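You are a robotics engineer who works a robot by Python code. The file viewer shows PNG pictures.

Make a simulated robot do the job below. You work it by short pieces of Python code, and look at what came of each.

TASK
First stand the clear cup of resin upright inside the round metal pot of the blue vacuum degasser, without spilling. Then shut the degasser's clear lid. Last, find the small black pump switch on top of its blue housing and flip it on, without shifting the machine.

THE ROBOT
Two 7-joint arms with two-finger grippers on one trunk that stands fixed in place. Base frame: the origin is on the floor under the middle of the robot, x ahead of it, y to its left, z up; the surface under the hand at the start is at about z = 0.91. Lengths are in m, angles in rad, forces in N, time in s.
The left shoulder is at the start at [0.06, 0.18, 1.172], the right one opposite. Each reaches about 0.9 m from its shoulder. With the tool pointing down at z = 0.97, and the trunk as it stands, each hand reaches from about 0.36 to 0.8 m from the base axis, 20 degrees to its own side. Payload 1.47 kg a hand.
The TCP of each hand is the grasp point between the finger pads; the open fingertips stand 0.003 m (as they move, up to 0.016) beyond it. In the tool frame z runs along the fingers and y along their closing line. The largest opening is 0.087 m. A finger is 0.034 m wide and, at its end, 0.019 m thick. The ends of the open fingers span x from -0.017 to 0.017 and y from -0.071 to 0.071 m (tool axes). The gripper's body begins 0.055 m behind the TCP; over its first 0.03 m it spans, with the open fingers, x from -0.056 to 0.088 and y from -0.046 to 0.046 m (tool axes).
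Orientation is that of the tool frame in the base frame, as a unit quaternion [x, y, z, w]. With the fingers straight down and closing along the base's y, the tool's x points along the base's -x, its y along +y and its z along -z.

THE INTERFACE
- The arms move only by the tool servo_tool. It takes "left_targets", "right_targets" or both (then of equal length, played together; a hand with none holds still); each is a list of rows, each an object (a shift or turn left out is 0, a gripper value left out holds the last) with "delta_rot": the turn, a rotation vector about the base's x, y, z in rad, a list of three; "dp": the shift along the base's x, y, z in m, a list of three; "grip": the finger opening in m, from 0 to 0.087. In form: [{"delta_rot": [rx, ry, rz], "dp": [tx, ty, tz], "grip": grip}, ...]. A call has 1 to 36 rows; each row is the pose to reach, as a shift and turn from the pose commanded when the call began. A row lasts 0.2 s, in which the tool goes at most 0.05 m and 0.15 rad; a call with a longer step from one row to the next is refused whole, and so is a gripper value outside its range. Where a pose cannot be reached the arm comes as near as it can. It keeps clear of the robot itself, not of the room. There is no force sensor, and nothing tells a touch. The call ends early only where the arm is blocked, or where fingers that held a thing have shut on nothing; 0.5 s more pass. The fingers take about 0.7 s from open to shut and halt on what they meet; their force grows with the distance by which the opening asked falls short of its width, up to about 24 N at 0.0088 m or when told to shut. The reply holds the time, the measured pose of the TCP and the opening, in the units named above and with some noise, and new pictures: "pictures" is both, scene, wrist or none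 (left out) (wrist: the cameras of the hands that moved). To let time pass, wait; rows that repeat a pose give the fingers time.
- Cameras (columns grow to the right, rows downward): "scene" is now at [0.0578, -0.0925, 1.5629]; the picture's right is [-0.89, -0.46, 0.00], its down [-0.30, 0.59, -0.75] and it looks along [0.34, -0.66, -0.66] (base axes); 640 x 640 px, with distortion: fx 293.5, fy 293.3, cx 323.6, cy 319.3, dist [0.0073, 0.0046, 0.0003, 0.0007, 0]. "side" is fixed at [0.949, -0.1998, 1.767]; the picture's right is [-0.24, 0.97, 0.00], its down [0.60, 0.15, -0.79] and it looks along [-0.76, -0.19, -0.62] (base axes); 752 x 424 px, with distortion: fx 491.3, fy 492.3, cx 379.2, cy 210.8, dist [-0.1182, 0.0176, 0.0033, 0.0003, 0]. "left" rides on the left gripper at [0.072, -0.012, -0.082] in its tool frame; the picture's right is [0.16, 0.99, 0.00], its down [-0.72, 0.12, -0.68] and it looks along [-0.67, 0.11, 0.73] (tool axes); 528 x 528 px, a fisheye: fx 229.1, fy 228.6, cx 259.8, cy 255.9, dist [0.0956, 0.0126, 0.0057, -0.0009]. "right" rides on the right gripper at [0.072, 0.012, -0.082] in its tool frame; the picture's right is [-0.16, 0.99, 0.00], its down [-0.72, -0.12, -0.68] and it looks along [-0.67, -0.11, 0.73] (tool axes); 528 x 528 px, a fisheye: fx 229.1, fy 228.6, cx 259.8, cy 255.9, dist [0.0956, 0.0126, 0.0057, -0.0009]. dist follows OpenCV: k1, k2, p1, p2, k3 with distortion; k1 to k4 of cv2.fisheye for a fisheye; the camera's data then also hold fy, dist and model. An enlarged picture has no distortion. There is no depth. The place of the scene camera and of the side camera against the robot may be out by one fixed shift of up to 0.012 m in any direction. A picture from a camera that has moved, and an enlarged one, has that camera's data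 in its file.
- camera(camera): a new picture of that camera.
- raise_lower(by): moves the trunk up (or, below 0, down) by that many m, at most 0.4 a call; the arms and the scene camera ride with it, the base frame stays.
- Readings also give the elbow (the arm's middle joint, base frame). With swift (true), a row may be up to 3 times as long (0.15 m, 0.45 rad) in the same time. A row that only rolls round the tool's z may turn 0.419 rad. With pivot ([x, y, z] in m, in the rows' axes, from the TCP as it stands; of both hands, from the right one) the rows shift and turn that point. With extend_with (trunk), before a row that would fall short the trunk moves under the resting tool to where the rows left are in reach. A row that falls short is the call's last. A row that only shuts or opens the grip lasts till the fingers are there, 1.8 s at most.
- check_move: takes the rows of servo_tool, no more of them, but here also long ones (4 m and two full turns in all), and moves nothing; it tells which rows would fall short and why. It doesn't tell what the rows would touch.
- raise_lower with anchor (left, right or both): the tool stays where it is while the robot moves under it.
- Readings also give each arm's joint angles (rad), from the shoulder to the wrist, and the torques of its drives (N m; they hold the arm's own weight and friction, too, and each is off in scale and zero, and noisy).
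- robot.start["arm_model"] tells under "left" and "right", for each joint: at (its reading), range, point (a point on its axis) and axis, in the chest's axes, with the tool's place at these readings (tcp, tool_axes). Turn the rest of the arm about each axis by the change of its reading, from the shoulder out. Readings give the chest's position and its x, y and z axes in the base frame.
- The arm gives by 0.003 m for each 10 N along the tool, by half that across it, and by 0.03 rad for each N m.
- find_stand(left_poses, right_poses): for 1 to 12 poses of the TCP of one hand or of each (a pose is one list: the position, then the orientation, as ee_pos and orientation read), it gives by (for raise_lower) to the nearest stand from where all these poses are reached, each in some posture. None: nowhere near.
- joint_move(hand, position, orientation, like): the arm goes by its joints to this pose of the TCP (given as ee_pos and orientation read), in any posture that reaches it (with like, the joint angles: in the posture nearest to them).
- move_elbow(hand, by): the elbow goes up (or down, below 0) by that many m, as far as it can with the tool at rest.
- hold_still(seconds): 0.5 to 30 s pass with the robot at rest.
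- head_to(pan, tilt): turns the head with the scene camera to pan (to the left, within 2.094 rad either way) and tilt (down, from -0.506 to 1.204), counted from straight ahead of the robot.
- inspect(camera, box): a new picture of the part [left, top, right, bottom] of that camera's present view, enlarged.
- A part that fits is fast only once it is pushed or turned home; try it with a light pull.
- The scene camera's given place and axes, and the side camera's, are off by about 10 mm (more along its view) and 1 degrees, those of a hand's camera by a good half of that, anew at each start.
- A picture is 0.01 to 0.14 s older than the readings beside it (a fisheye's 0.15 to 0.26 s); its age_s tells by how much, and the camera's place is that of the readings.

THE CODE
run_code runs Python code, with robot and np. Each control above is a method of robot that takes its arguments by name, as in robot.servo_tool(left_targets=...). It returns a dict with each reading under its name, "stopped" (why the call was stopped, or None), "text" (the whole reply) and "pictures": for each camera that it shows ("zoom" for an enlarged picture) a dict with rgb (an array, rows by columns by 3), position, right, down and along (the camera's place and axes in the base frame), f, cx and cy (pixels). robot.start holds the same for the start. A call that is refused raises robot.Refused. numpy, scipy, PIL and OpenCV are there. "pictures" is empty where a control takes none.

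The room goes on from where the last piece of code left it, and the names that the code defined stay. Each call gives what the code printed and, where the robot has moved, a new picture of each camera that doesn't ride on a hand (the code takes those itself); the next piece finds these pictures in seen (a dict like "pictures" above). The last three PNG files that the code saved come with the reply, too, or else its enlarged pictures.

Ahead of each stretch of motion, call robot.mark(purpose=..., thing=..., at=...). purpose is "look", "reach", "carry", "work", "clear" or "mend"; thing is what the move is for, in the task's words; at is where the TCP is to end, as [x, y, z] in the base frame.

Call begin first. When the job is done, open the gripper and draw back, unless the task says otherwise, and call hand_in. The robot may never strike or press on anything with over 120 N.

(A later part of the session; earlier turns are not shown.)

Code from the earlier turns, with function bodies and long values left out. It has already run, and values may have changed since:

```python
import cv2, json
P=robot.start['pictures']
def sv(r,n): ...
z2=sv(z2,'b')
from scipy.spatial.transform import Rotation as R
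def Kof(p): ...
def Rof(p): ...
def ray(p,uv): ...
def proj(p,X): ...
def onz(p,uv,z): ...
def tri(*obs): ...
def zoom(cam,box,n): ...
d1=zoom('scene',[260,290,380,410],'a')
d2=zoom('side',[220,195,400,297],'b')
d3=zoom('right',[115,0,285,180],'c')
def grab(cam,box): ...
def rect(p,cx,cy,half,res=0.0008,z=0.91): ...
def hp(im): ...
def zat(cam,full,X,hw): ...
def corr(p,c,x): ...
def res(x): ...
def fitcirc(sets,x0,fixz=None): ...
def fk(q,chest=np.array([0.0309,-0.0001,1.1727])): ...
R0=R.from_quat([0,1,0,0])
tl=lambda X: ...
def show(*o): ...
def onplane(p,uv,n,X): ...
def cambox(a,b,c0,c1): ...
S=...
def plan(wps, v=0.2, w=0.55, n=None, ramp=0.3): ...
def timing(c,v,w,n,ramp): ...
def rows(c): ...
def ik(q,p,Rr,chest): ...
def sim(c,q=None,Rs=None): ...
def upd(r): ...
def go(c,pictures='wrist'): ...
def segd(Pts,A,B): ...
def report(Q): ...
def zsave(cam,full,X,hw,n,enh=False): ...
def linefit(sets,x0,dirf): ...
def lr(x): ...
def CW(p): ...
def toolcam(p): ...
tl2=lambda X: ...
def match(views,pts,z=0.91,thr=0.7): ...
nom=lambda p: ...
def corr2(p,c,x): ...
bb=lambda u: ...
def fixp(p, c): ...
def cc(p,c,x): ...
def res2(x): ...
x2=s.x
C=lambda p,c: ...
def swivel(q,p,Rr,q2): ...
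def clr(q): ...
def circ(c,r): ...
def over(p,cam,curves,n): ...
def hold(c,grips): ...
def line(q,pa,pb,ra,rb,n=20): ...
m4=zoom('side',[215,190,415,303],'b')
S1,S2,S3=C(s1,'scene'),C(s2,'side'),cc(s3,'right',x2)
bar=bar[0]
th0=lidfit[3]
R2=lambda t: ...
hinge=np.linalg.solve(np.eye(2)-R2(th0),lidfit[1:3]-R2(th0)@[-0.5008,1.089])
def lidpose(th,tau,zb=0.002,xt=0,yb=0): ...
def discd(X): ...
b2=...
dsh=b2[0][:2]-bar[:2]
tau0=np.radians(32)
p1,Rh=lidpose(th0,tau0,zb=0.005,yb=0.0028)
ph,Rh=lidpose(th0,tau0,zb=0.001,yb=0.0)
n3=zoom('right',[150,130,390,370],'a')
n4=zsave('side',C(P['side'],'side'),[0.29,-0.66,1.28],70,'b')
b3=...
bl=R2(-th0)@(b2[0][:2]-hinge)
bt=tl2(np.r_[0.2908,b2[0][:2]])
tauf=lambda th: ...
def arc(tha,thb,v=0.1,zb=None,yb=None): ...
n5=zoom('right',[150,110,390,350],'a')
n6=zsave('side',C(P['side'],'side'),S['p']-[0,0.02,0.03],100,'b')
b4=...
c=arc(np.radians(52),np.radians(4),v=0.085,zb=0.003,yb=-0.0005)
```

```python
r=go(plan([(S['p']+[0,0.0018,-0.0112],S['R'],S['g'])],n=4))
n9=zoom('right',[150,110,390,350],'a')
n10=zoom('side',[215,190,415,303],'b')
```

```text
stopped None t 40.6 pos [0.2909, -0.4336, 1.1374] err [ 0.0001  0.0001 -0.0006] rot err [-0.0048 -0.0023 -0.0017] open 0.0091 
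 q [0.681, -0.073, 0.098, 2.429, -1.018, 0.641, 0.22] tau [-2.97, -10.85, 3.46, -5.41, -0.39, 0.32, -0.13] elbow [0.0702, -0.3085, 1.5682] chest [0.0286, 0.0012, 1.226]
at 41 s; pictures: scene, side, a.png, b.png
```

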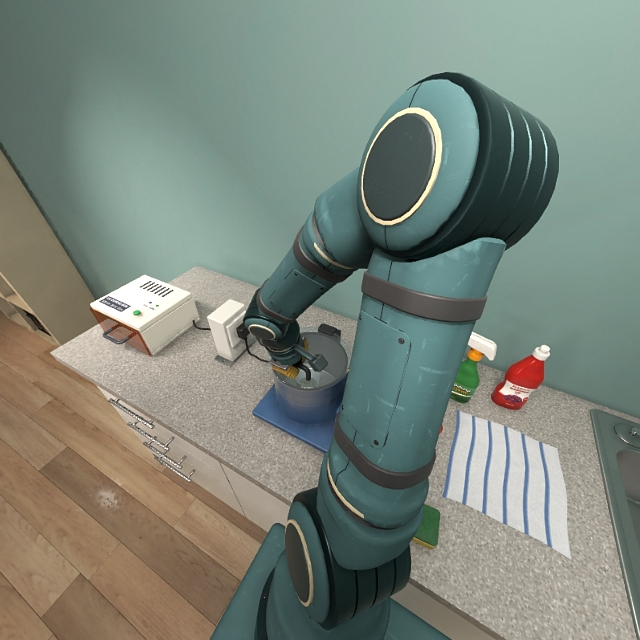

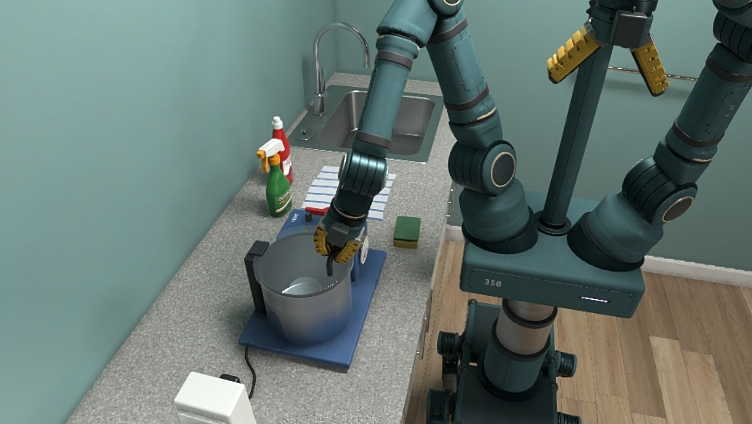

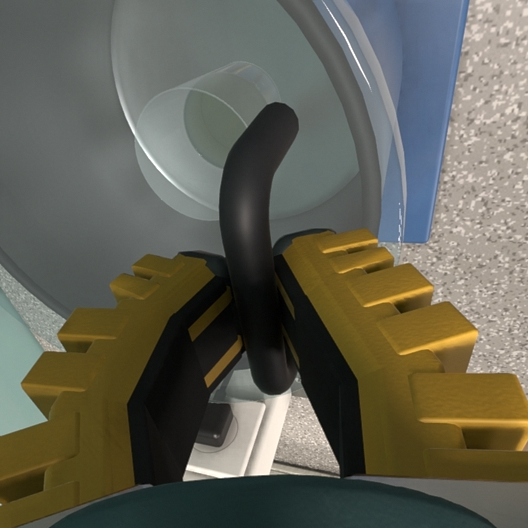

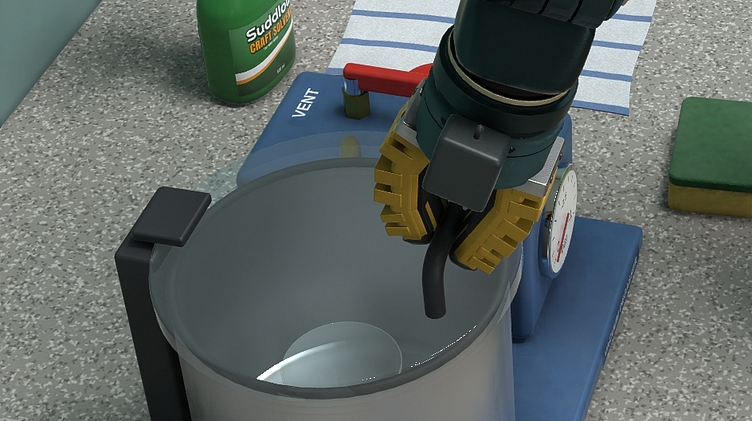

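```python
ft=onplane(C(n10,'side'),(436,311),[1,0,0],np.array([0.3257,0,0]));f0=np.array([-0.6324,1.2753])-hinge;f_=ft[1:]-hinge
print(ft,'lid angle',np.degrees(th0+np.arctan2(f_[1],f_[0])-np.arctan2(f0[1],f0[0])))
r=go(plan([(S['p']+[0,0.0003,-0.0025],S['R'],S['g'])],n=2))
n11=zoom('side',[215,190,415,303],'b')
print('sw I end',tri((S1,(357,254)),(S2,(327,187)),(S3,(236,283))),'O',tri((S1,(307,359)),(S2,(431,219)),(S3,(330,264))))
print('sw corners',tri((S1,(424,262)),(S2,(324,154)),(S3,(202,218))),tri((S1,(345,432)),(S2,(490,204)),(S3,(353,187))),tri((S1,(236,393)),(S2,(460,271)),(S3,(381,316))))
print('label',tri((S1,(82,490)),(S2,(574,360)),(S3,(520,385))))
print('pipe',tri((C(d1,'scene'),(577,357)),(cc(d3,'right',x2),(219,270)),(C(d2,'side'),(367,137))),'vent',tri((C(d2,'side'),(460,64)),(cc(d3,'right',x2),(218,162))))
```

```text
[ 0.3257 -0.4335  1.105 ] lid angle 1.3906560608272824
stopped None t 41.2 pos [0.2914, -0.434, 1.1354] err [ 0.0006 -0.0006 -0.0001] rot err [-0.0025  0.      0.    ] open 0.0085 
 q [0.681, -0.066, 0.098, 2.431, -1.026, 0.639, 0.229] tau [-1.95, -11.2, 3.1, -5.6, -0.51, 0.41, -0.03] elbow [0.0729, -0.3091, 1.5709] chest [0.0286, 0.0011, 1.226]
sw I end (array([ 0.157 , -0.4806,  1.0512]), [0.0001, 0.0, 0.0001]) O (array([ 0.157 , -0.4636,  1.0479]), [0.0, 0.0, 0.0])
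sw corners (array([ 0.1485, -0.4837,  1.0506]), [0.0003, 0.0002, 0.0002]) (array([ 0.1486, -0.4566,  1.0455]), [0.0002, 0.0001, 0.0001]) (array([ 0.1641, -0.457 ,  1.0441]), [0.0004, 0.0003, 0.0005])
label (array([ 0.1767, -0.435 ,  1.0411]), [0.0002, 0.0002, 0.0003])
pipe (array([ 0.1594, -0.5442,  1.0629]), [0.0015, 0.0018, 0.0011]) vent (array([ 0.1035, -0.5072,  1.0766]), [0.0006, 0.0006])
at 41 s; pictures: scene, side, b.png
```

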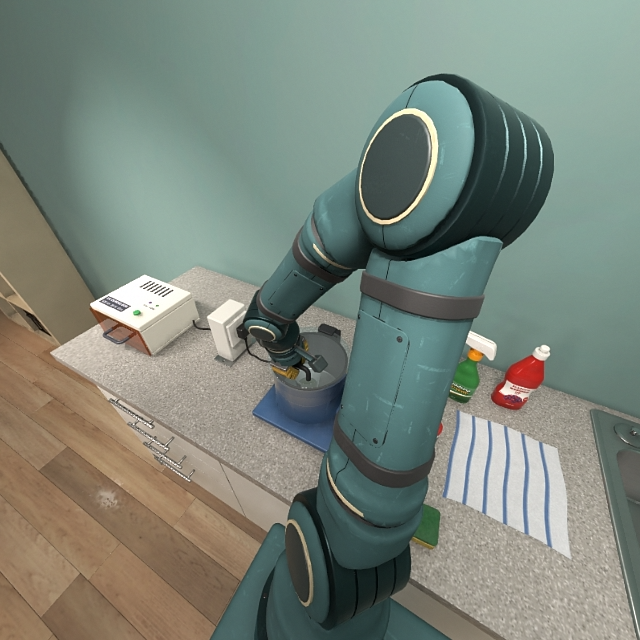

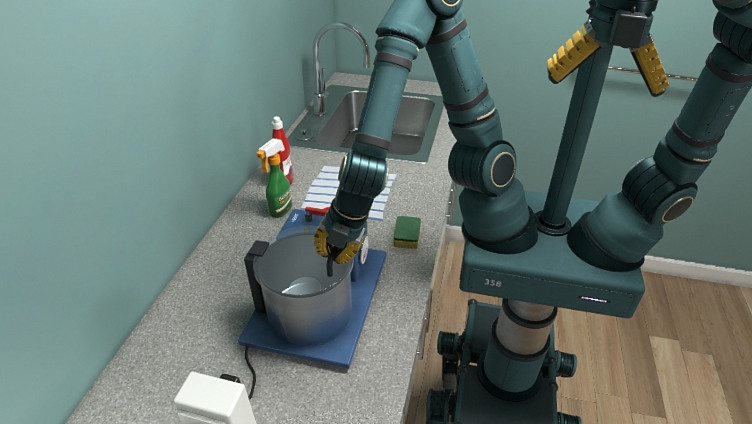

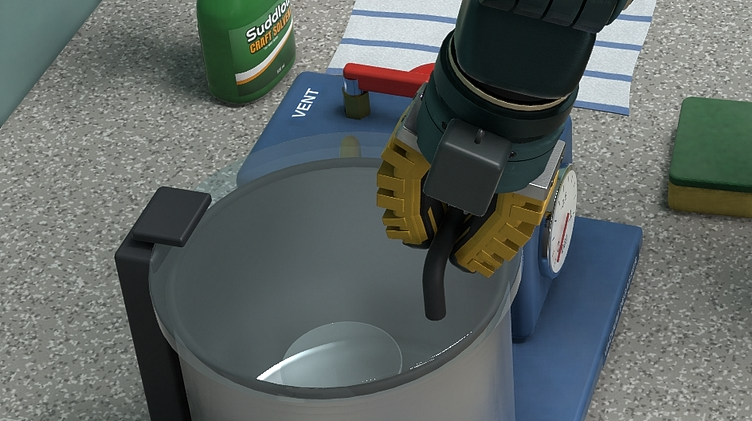

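```python
r=go(plan([(S['p']+[0,-0.0003,-0.003],S['R'],S['g'])],n=2))
n12=zoom('side',[215,190,415,303],'b')
def shift(pa,pb,box):
    x0,y0,x1,y1=box;g=lambda im:cv2.resize(cv2.cvtColor(im,cv2.COLOR_RGB2GRAY),None,fx=4,fy=4,interpolation=cv2.INTER_CUBIC)
    m=cv2.matchTemplate(g(pb['rgb'][y0-10:y1+10,x0-10:x1+10]),g(pa['rgb'][y0:y1,x0:x1]),cv2.TM_CCOEFF_NORMED);_,mx,_,l=cv2.minMaxLoc(m);return l[0]/4-10,l[1]/4-10,round(mx,2)
print('foot',shift(n10,n11,(415,295,455,328)),shift(n11,n12,(415,295,455,328)),'hand',shift(n10,n11,(425,120,500,200)),shift(n11,n12,(425,120,500,200)),'machine',shift(m4,n12,(280,70,340,130)))
```

```text
stopped None t 41.8 pos [0.2908, -0.4332, 1.1331] err [0.     0.0005 0.0006] rot err [-0.0025 -0.0017  0.0023] open 0.0085 
 q [0.682, -0.059, 0.096, 2.433, -1.037, 0.635, 0.239] tau [-2.11, -10.84, 3.01, -5.31, -0.29, 0.24, -0.08] elbow [0.0751, -0.3114, 1.5677] chest [0.0286, 0.0012, 1.226]
foot (0.25, 1.75, 1.0) (0.25, 2.25, 1.0) hand (0.75, 4.5, 0.98) (0.75, 4.25, 0.99) machine (-10.0, -7.5, 0.07)
at 42 s; pictures: scene, side, b.png
```

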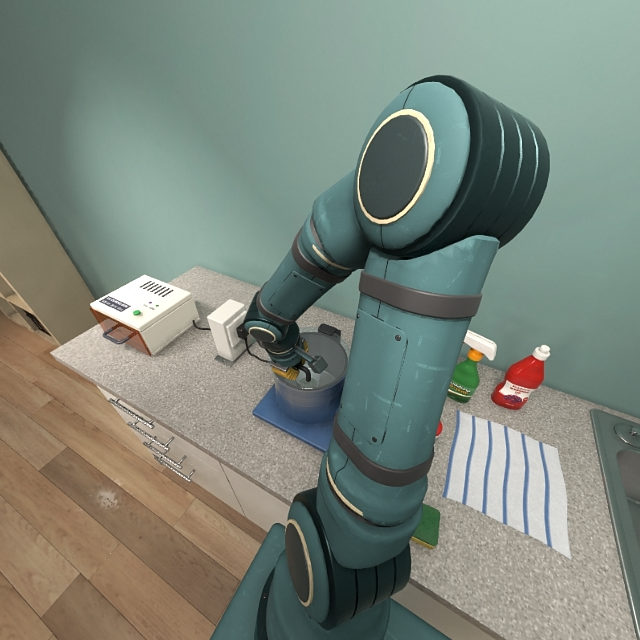

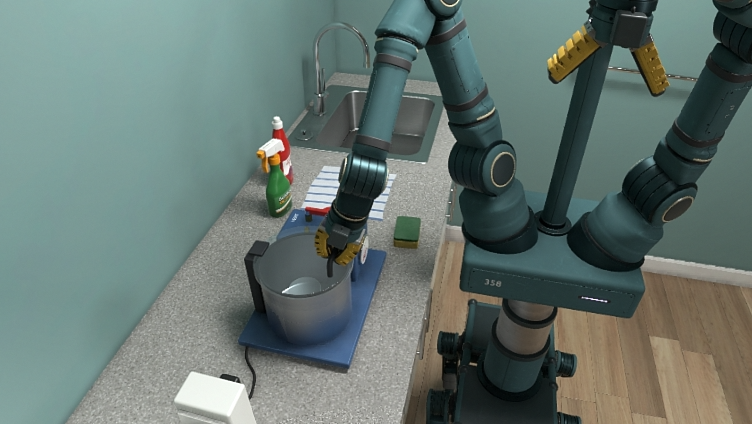

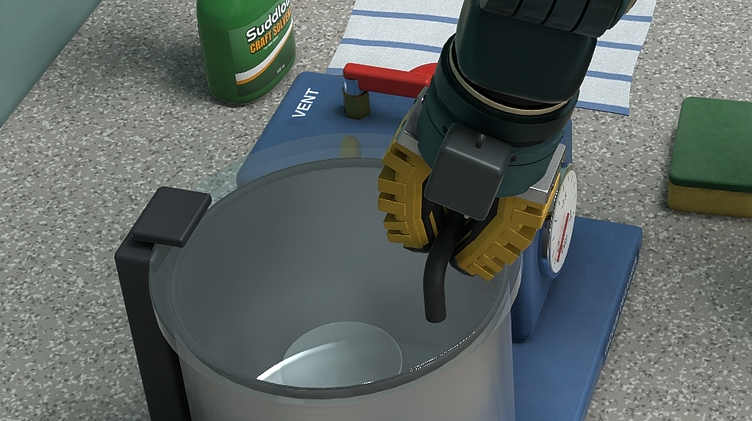

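```python
r=go(plan([(S['p']+[0,-0.0003,-0.003],S['R'],S['g'])],n=2))
n13=zoom('side',[215,190,415,303],'b')
print('foot',shift(n12,n13,(415,295,455,328)),'hand',shift(n12,n13,(425,120,500,200)),'machine',shift(m4,n13,(570,210,660,300)))
```

```text
stopped None t 42.5 pos [0.291, -0.4325, 1.1303] err [0.0002 0.0015 0.0008] rot err [-0.0025 -0.0017  0.0023] open 0.0085 
 q [0.682, -0.052, 0.096, 2.435, -1.047, 0.63, 0.25] tau [-2.39, -9.44, 3.14, -4.04, -0.12, 0.11, 0.06] elbow [0.0768, -0.3097, 1.5688] chest [0.0285, 0.0012, 1.226]
foot (0.0, 0.0, 1.0) hand (0.0, 4.0, 0.99) machine (0.0, 0.0, 0.97)
at 43 s; pictures: scene, side, b.png
```

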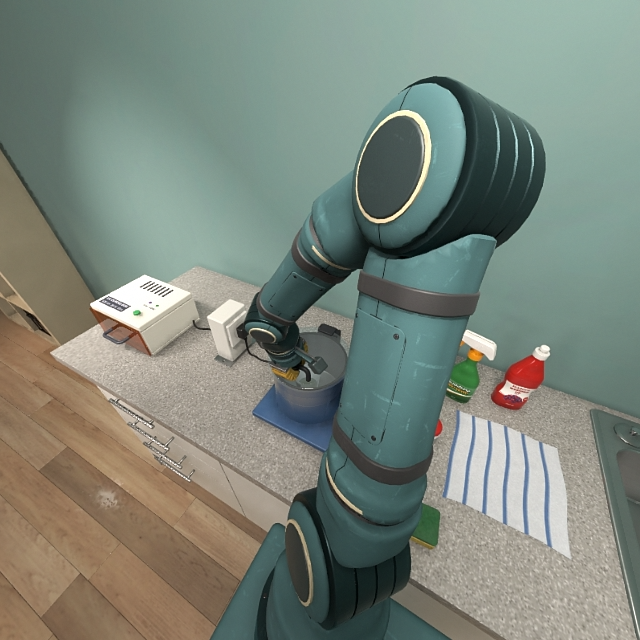

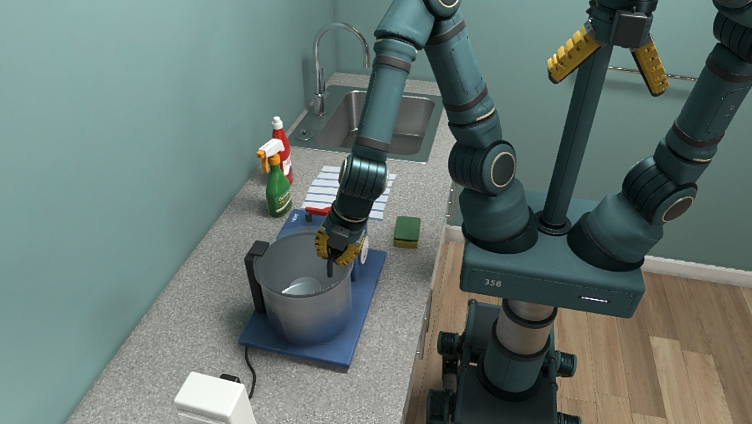

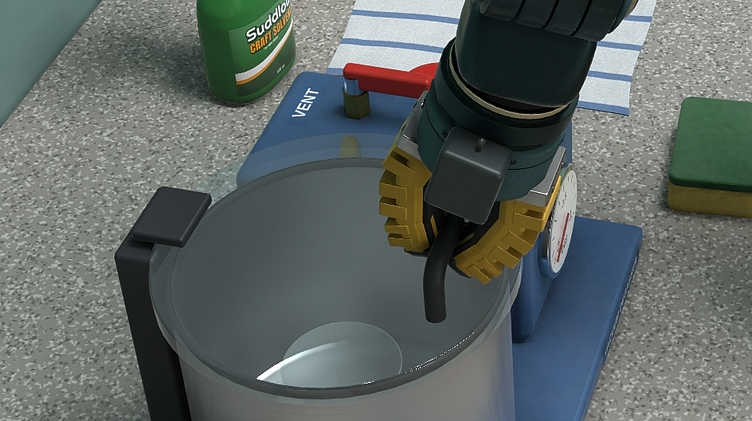

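```python
Rs=R.from_rotvec([-0.12,0,0])*R0
tip=np.array([0,0.013,0.015]);swp=np.array([0.157,-0.480,1.051])
pc=swp-Rs.apply(tip);print(pc)
zt=S['R'].apply([0,0,1]);g0=S['g'];S['g']=0.026
c=plan([(S['p']-0.06*zt,S['R'],0.026),(np.array([0.22,-0.465,1.195]),R.from_rotvec([-0.17,0,0])*R0,0.026),(np.array([0.155,pc[1],1.17]),Rs,0.0),(pc+[0,0,0.018],Rs,0.0)],v=0.14,ramp=0.22);S['g']=g0
Q=sim(c)
for r_,q in zip(c,Q): print(r_[[0,1,2,6]],q)
print(robot.check_move(right_targets=rows(c))['text'])
```

```text
[ 0.157  -0.4911  1.0674]
[ 0.2908 -0.4329  1.133   0.026 ] [ 0.6799 -0.0589  0.0961  2.4261 -1.0226  0.6388  0.2256]
[ 0.2898 -0.429   1.1472  0.026 ] [ 0.6673 -0.0989  0.104   2.4212 -0.9612  0.6723  0.1716]
[ 0.2833 -0.4261  1.1708  0.026 ] [ 0.6534 -0.1708  0.1005  2.4084 -0.8526  0.725   0.0554]
[ 0.266  -0.4333  1.188   0.026 ] [ 0.6545 -0.24    0.0471  2.3926 -0.7396  0.7565 -0.1151]
[ 0.2444 -0.4477  1.1917  0.0257] [ 0.663  -0.2749 -0.0414  2.3787 -0.6594  0.7585 -0.2808]
[ 0.222  -0.4614  1.191   0.023 ] [ 0.6706 -0.296  -0.1319  2.3682 -0.6012  0.7566 -0.4246]
[ 0.199  -0.4731  1.1864  0.0172] [ 0.6795 -0.3077 -0.2191  2.3651 -0.5633  0.7453 -0.546 ]
[ 0.177  -0.4823  1.1758  0.0088] [ 0.6913 -0.3051 -0.3004  2.3736 -0.5455  0.7114 -0.6414]
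[ 0.1642 -0.4876  1.1538  0.0035] [ 0.7038 -0.263  -0.3644  2.3953 -0.5461  0.6325 -0.6898]
[ 0.1587 -0.49    1.1283  0.0011] [ 0.7157 -0.1981 -0.4081  2.4182 -0.5539  0.5357 -0.7057]
[ 0.157  -0.4909  1.1036  0.0002] [ 0.7276 -0.1257 -0.436   2.4364 -0.5644  0.4398 -0.7036]
[ 0.1569 -0.4911  1.089   0.    ] [ 0.7356 -0.0791 -0.4471  2.4449 -0.573   0.3825 -0.6955]
[ 0.157  -0.4911  1.0854  0.    ] [ 0.7377 -0.0673 -0.4492  2.4468 -0.5756  0.3684 -0.6926]
every row is in reach
at 43 s; pictures: scene, side
```

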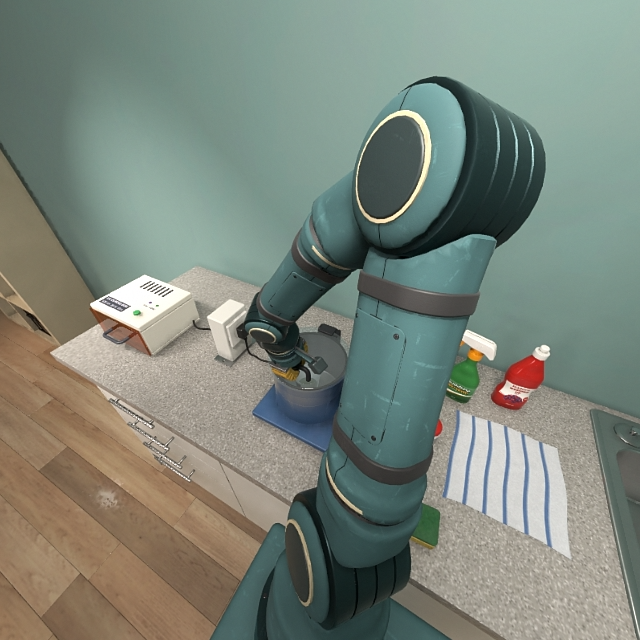

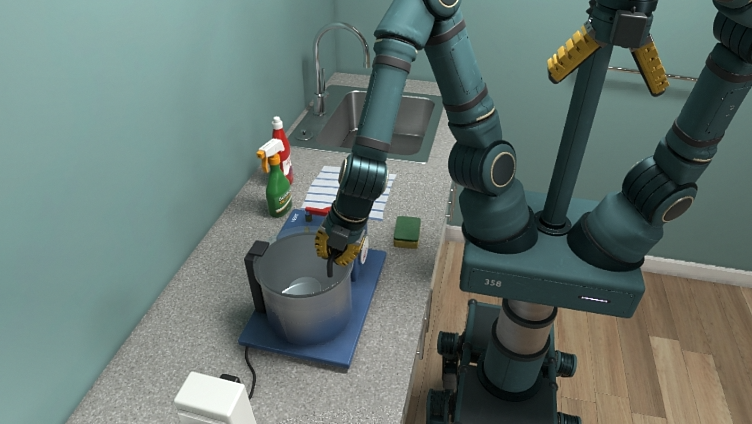

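```python
robot.mark(purpose='clear',thing="degasser's clear lid",at=S['p'].tolist())
r=go(np.array([np.r_[S['p'],0,0,0,0.026]]))
assert r['right_opening']>0.02
robot.mark(purpose='reach',thing='small black pump switch',at=c[-1,:3].tolist())
r=go(c)
o1=zoom('right',[170,110,370,310],'a')
o2=zoom('side',[270,180,410,259],'b')
o3=zoom('side',[215,190,415,303],'c');print('foot',shift(n13,o3,(415,295,455,328)))
```

```text
stopped None t 43.5 pos [0.2898, -0.4336, 1.1298] err [-0.001   0.0004  0.0003] rot err [-0.0025 -0.0017  0.0023] open 0.0286 
 q [0.684, -0.051, 0.096, 2.436, -1.051, 0.628, 0.255] tau [-2.41, -10.98, 3.12, -4.75, -0.22, 0.22, 0.02] elbow [0.0785, -0.3139, 1.5651] chest [0.0286, 0.0011, 1.226]
stopped None t 46.4 pos [0.1569, -0.492, 1.085] err [-0.0001 -0.0009 -0.0004] rot err [-0.0021  0.0002  0.004 ] open 0.0001 
 q [0.712, -0.065, -0.478, 2.452, -0.592, 0.36, -0.682] tau [-0.85, -10.39, 2.2, -3.9, -0.11, -0.05, 0.12] elbow [0.0521, -0.3246, 1.5659] chest [0.0286, 0.0011, 1.226]
foot (0.0, 0.0, 0.99)
at 46 s; pictures: scene, side, a.png, b.png, c.png
```

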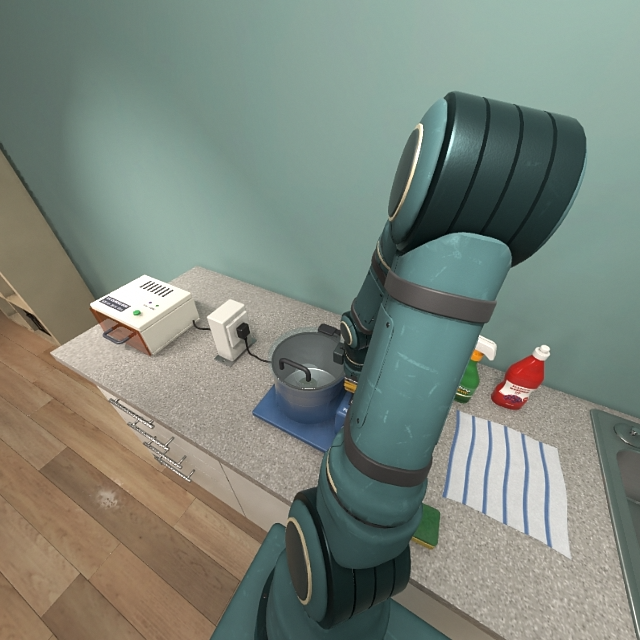

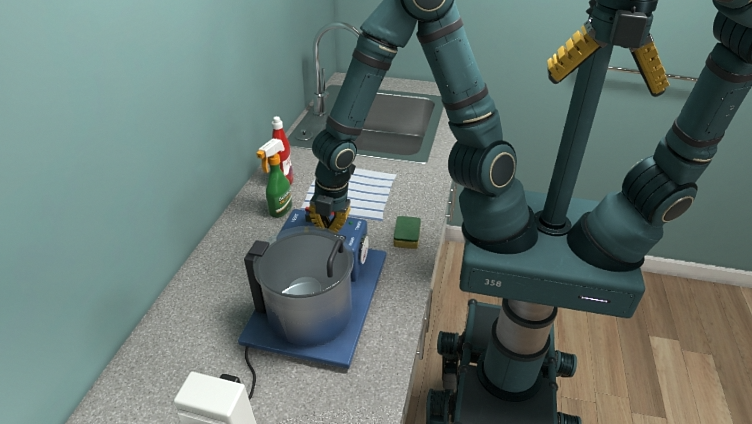

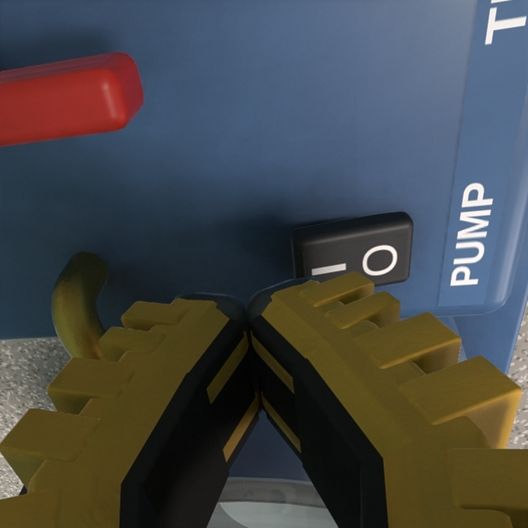

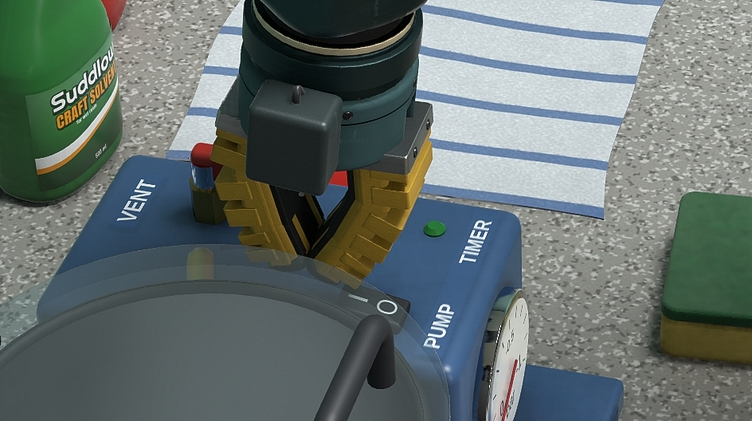

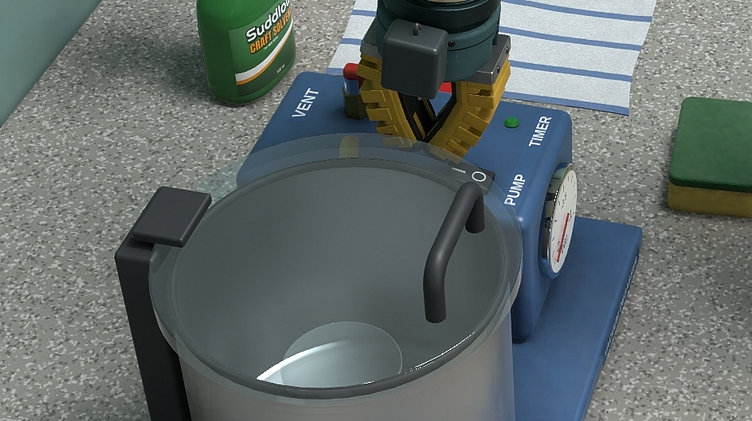

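```python
O1,O2=C(o1,'right'),C(o2,'side');Tm=np.array(S['last']['right_ee_pos']);Rm_=R.from_quat(S['last']['right_orientation'])
print('I end',tri((O1,(312,272)),(O2,(349,294))),'O',tri((O1,(380,261)),(O2,(387,308))))
pr=onplane(O1,[(250,322),(252,300),(268,287),(305,277),(360,270),(240,303),(215,293),(180,294),(133,301)],[1,0,0],Tm+[-0.0165,0,0]);print(np.c_[pr,tl2(pr)])
pr=onplane(O2,[(305,265),(318,282),(338,289),(353,289),(283,267)],[1,0,0],Tm+[0.0165,0,0]);print(np.c_[pr,tl2(pr)])
```

```text
I end (array([ 0.1545, -0.4807,  1.0493]), [0.0004, 0.0004]) O (array([ 0.1551, -0.464 ,  1.0455]), [0.0003, 0.0003])
[[ 0.1404 -0.4898  1.0885  0.0165  0.0018 -0.0037]
 [ 0.1404 -0.4902  1.0814  0.0165  0.0023  0.0033]
 [ 0.1404 -0.4874  1.0772  0.0165  0.0055  0.0071]
 [ 0.1404 -0.4804  1.0746  0.0165  0.0129  0.0089]
 [ 0.1404 -0.4699  1.0735  0.0164  0.0235  0.0088]
 [ 0.1404 -0.4924  1.0822  0.0165  0.      0.0029]
 [ 0.1404 -0.4979  1.0781  0.0165 -0.005   0.0076]
 [ 0.1404 -0.5052  1.0776  0.0166 -0.0122  0.009 ]
 [ 0.1404 -0.5149  1.079   0.0166 -0.0219  0.0088]]
[[ 0.1734 -0.4925  1.0786 -0.0165  0.0002  0.0064]
 [ 0.1734 -0.4874  1.0704 -0.0165  0.0062  0.0139]
 [ 0.1734 -0.4789  1.0683 -0.0166  0.0149  0.0149]
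 [ 0.1734 -0.4724  1.0696 -0.0166  0.0213  0.0129]
 [ 0.1734 -0.5022  1.0756 -0.0165 -0.0091  0.0105]]
at 46 s; pictures: none, as the robot has not moved
```

```python
pe=np.array([0.1562,-0.4938,1.0605])
robot.mark(purpose='work',thing='small black pump switch',at=pe.tolist())
r=go(plan([(np.array([0.1562,-0.4938,1.076]),Rs,0.0),(pe,Rs,0.0)],v=0.03))
o4=zoom('right',[170,110,370,310],'a')
o5=zoom('side',[270,190,430,280],'b')
```

```text
stopped None t 47.9 pos [0.1557, -0.4964, 1.0624] err [-0.0005 -0.0026  0.0019] rot err [-0.0021 -0.0018  0.0041] open 0.0001 
 q [0.728, 0.017, -0.499, 2.452, -0.585, 0.267, -0.695] tau [-0.98, -8.78, 1.71, -0.31, 0.29, 0.66, 0.04] elbow [0.0795, -0.34, 1.5545] chest [0.0287, 0.0009, 1.2261]
at 48 s; pictures: scene, side, a.png, b.png
```

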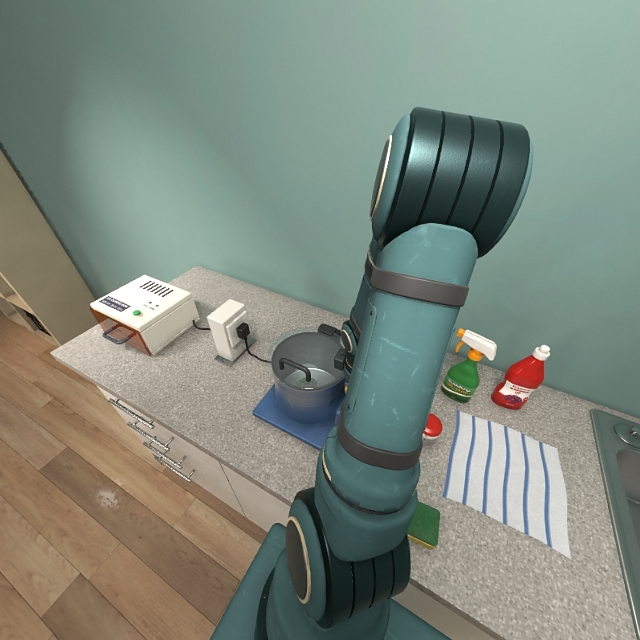

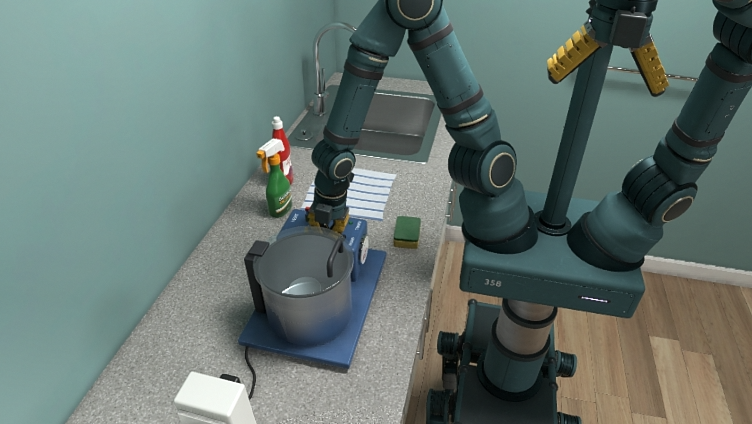

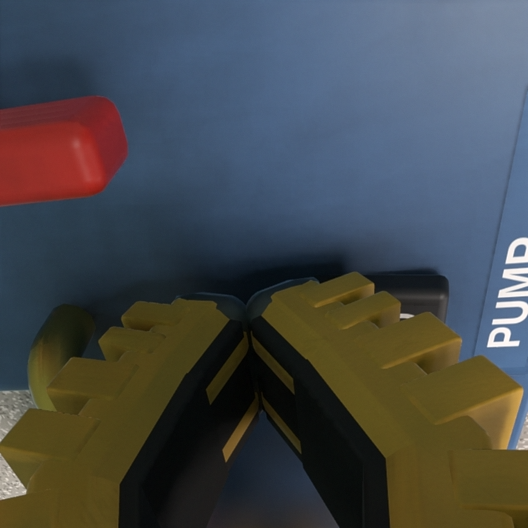

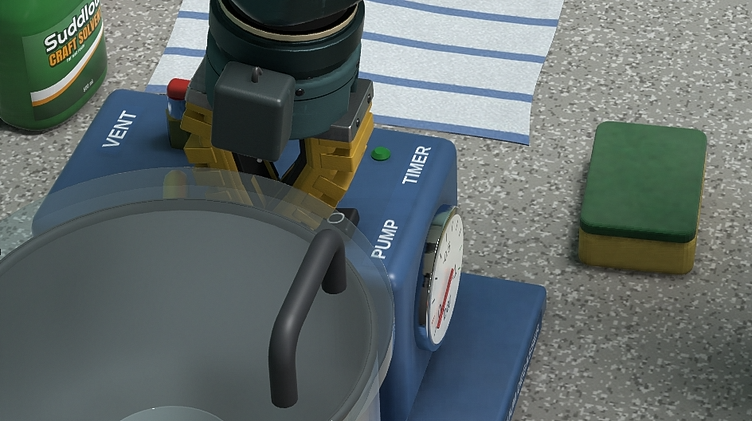

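```python
o6=zsave('side',C(P['side'],'side'),[0.157,-0.47,1.047],22,'a',True)
print('O now',onplane(C(o5,'side'),(337,217),[1,0,0],np.array([0.157,0,0])),'before',onplane(O2,(387,308),[1,0,0],np.array([0.157,0,0])))
print('lower edge now',onplane(C(o4,'right'),[(372,274),(440,275)],[1,0,0],np.array([0.146,0,0])),'before',onplane(O1,[(300,226),(405,211)],[1,0,0],np.array([0.146,0,0])))
```

```text
O now [ 0.157  -0.4645  1.0509] before [ 0.157  -0.4637  1.0471]
lower edge now [[ 0.146  -0.4729  1.042 ]
 [ 0.146  -0.4597  1.0442]] before [[ 0.146  -0.4829  1.0411]
 [ 0.146  -0.4575  1.0383]]
at 50 s; pictures: a.png
```

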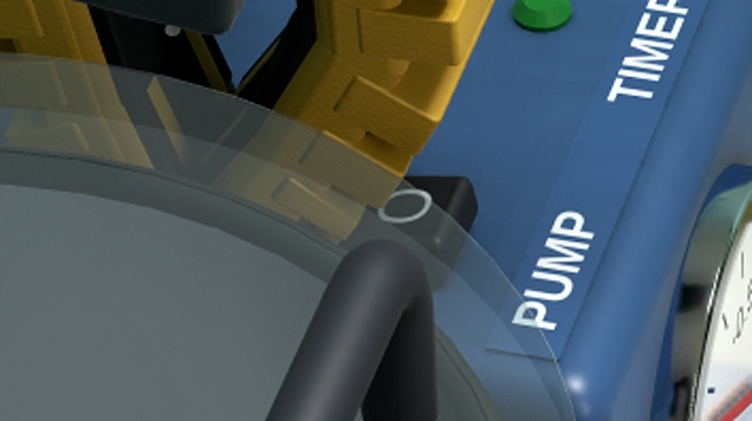

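```python
pf=np.array([0.175,-0.47,1.25])
robot.mark(purpose='clear',thing='small black pump switch',at=pf.tolist())
c=plan([(np.array([0.156,-0.494,1.12]),Rs,0.0),(np.array([0.156,-0.49,1.18]),Rs,0.0),(pf,R0,0.087)],v=0.15)
print(robot.check_move(right_targets=rows(c))['text'])
r=go(c)
u1=zsave('side',C(P['side'],'side'),[0.157,-0.47,1.047],22,'a',True)
u2=zoom('right',[150,40,410,300],'b')
u3=zoom('side',[215,190,415,303],'c');print('lid',shift(n13,u3,(415,295,455,328)),'machine',shift(m4,u3,(570,210,660,300)))
u4=grab('side',[140,130,420,410]);print('machine vs start',shift(z2,u4,(460,320,500,360)),shift(z2,u4,(310,290,350,330)),'socket',shift(z2,u4,(230,350,330,400)))
```

```text
every row is in reach
stopped None t 52.7 pos [0.1746, -0.4704, 1.2506] err [-0.0004 -0.0004  0.0006] rot err [-0.006 -0.002  0.   ] open 0.0868 
 q [0.634, -0.419, -0.284, 2.22, -0.377, 1.065, -0.77] tau [-0.73, -5.11, 3.52, -6.65, 0.11, 0.13, 0.0] elbow [-0.0377, -0.2413, 1.5716] chest [0.0286, 0.0011, 1.2257]
lid (0.0, 0.0, 0.99) machine (0.0, 0.0, 0.92)
machine vs start (0.0, 0.0, 1.0) (0.0, 0.0, 0.99) socket (0.0, 0.0, 0.97)
at 54 s; pictures: scene, side, a.png, b.png, c.png
```

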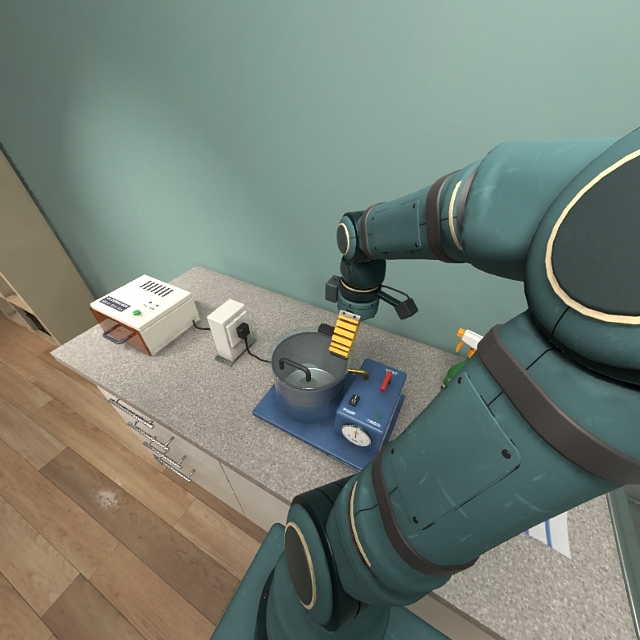

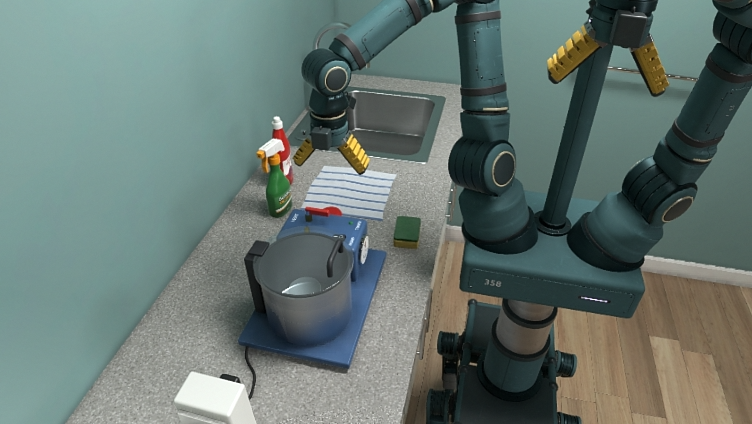

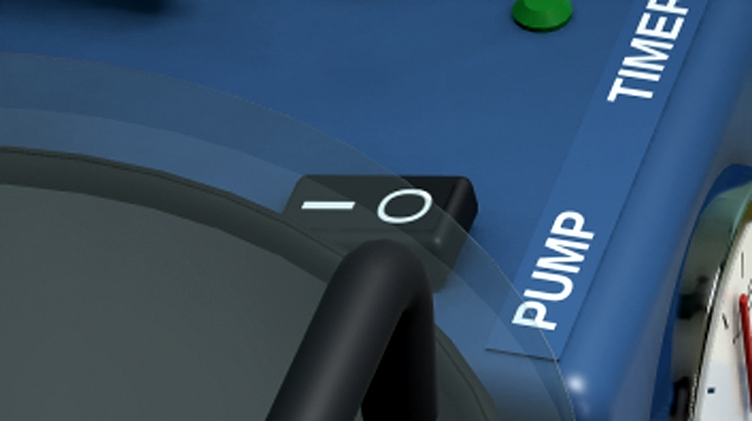

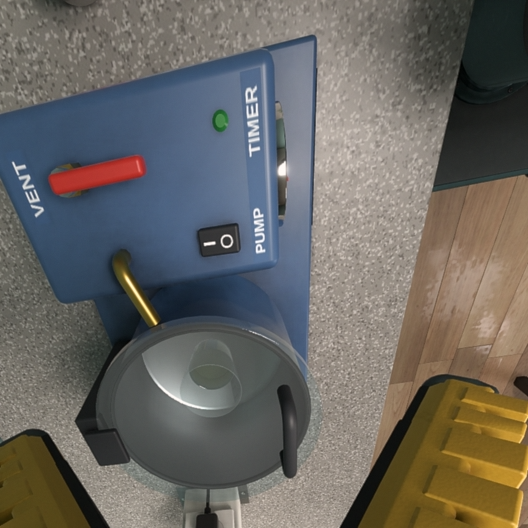

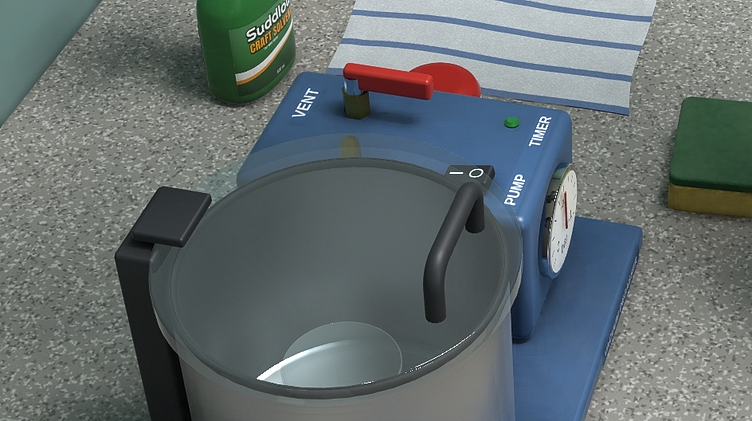

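Request:
hand_in()

```text
Handed in.
```

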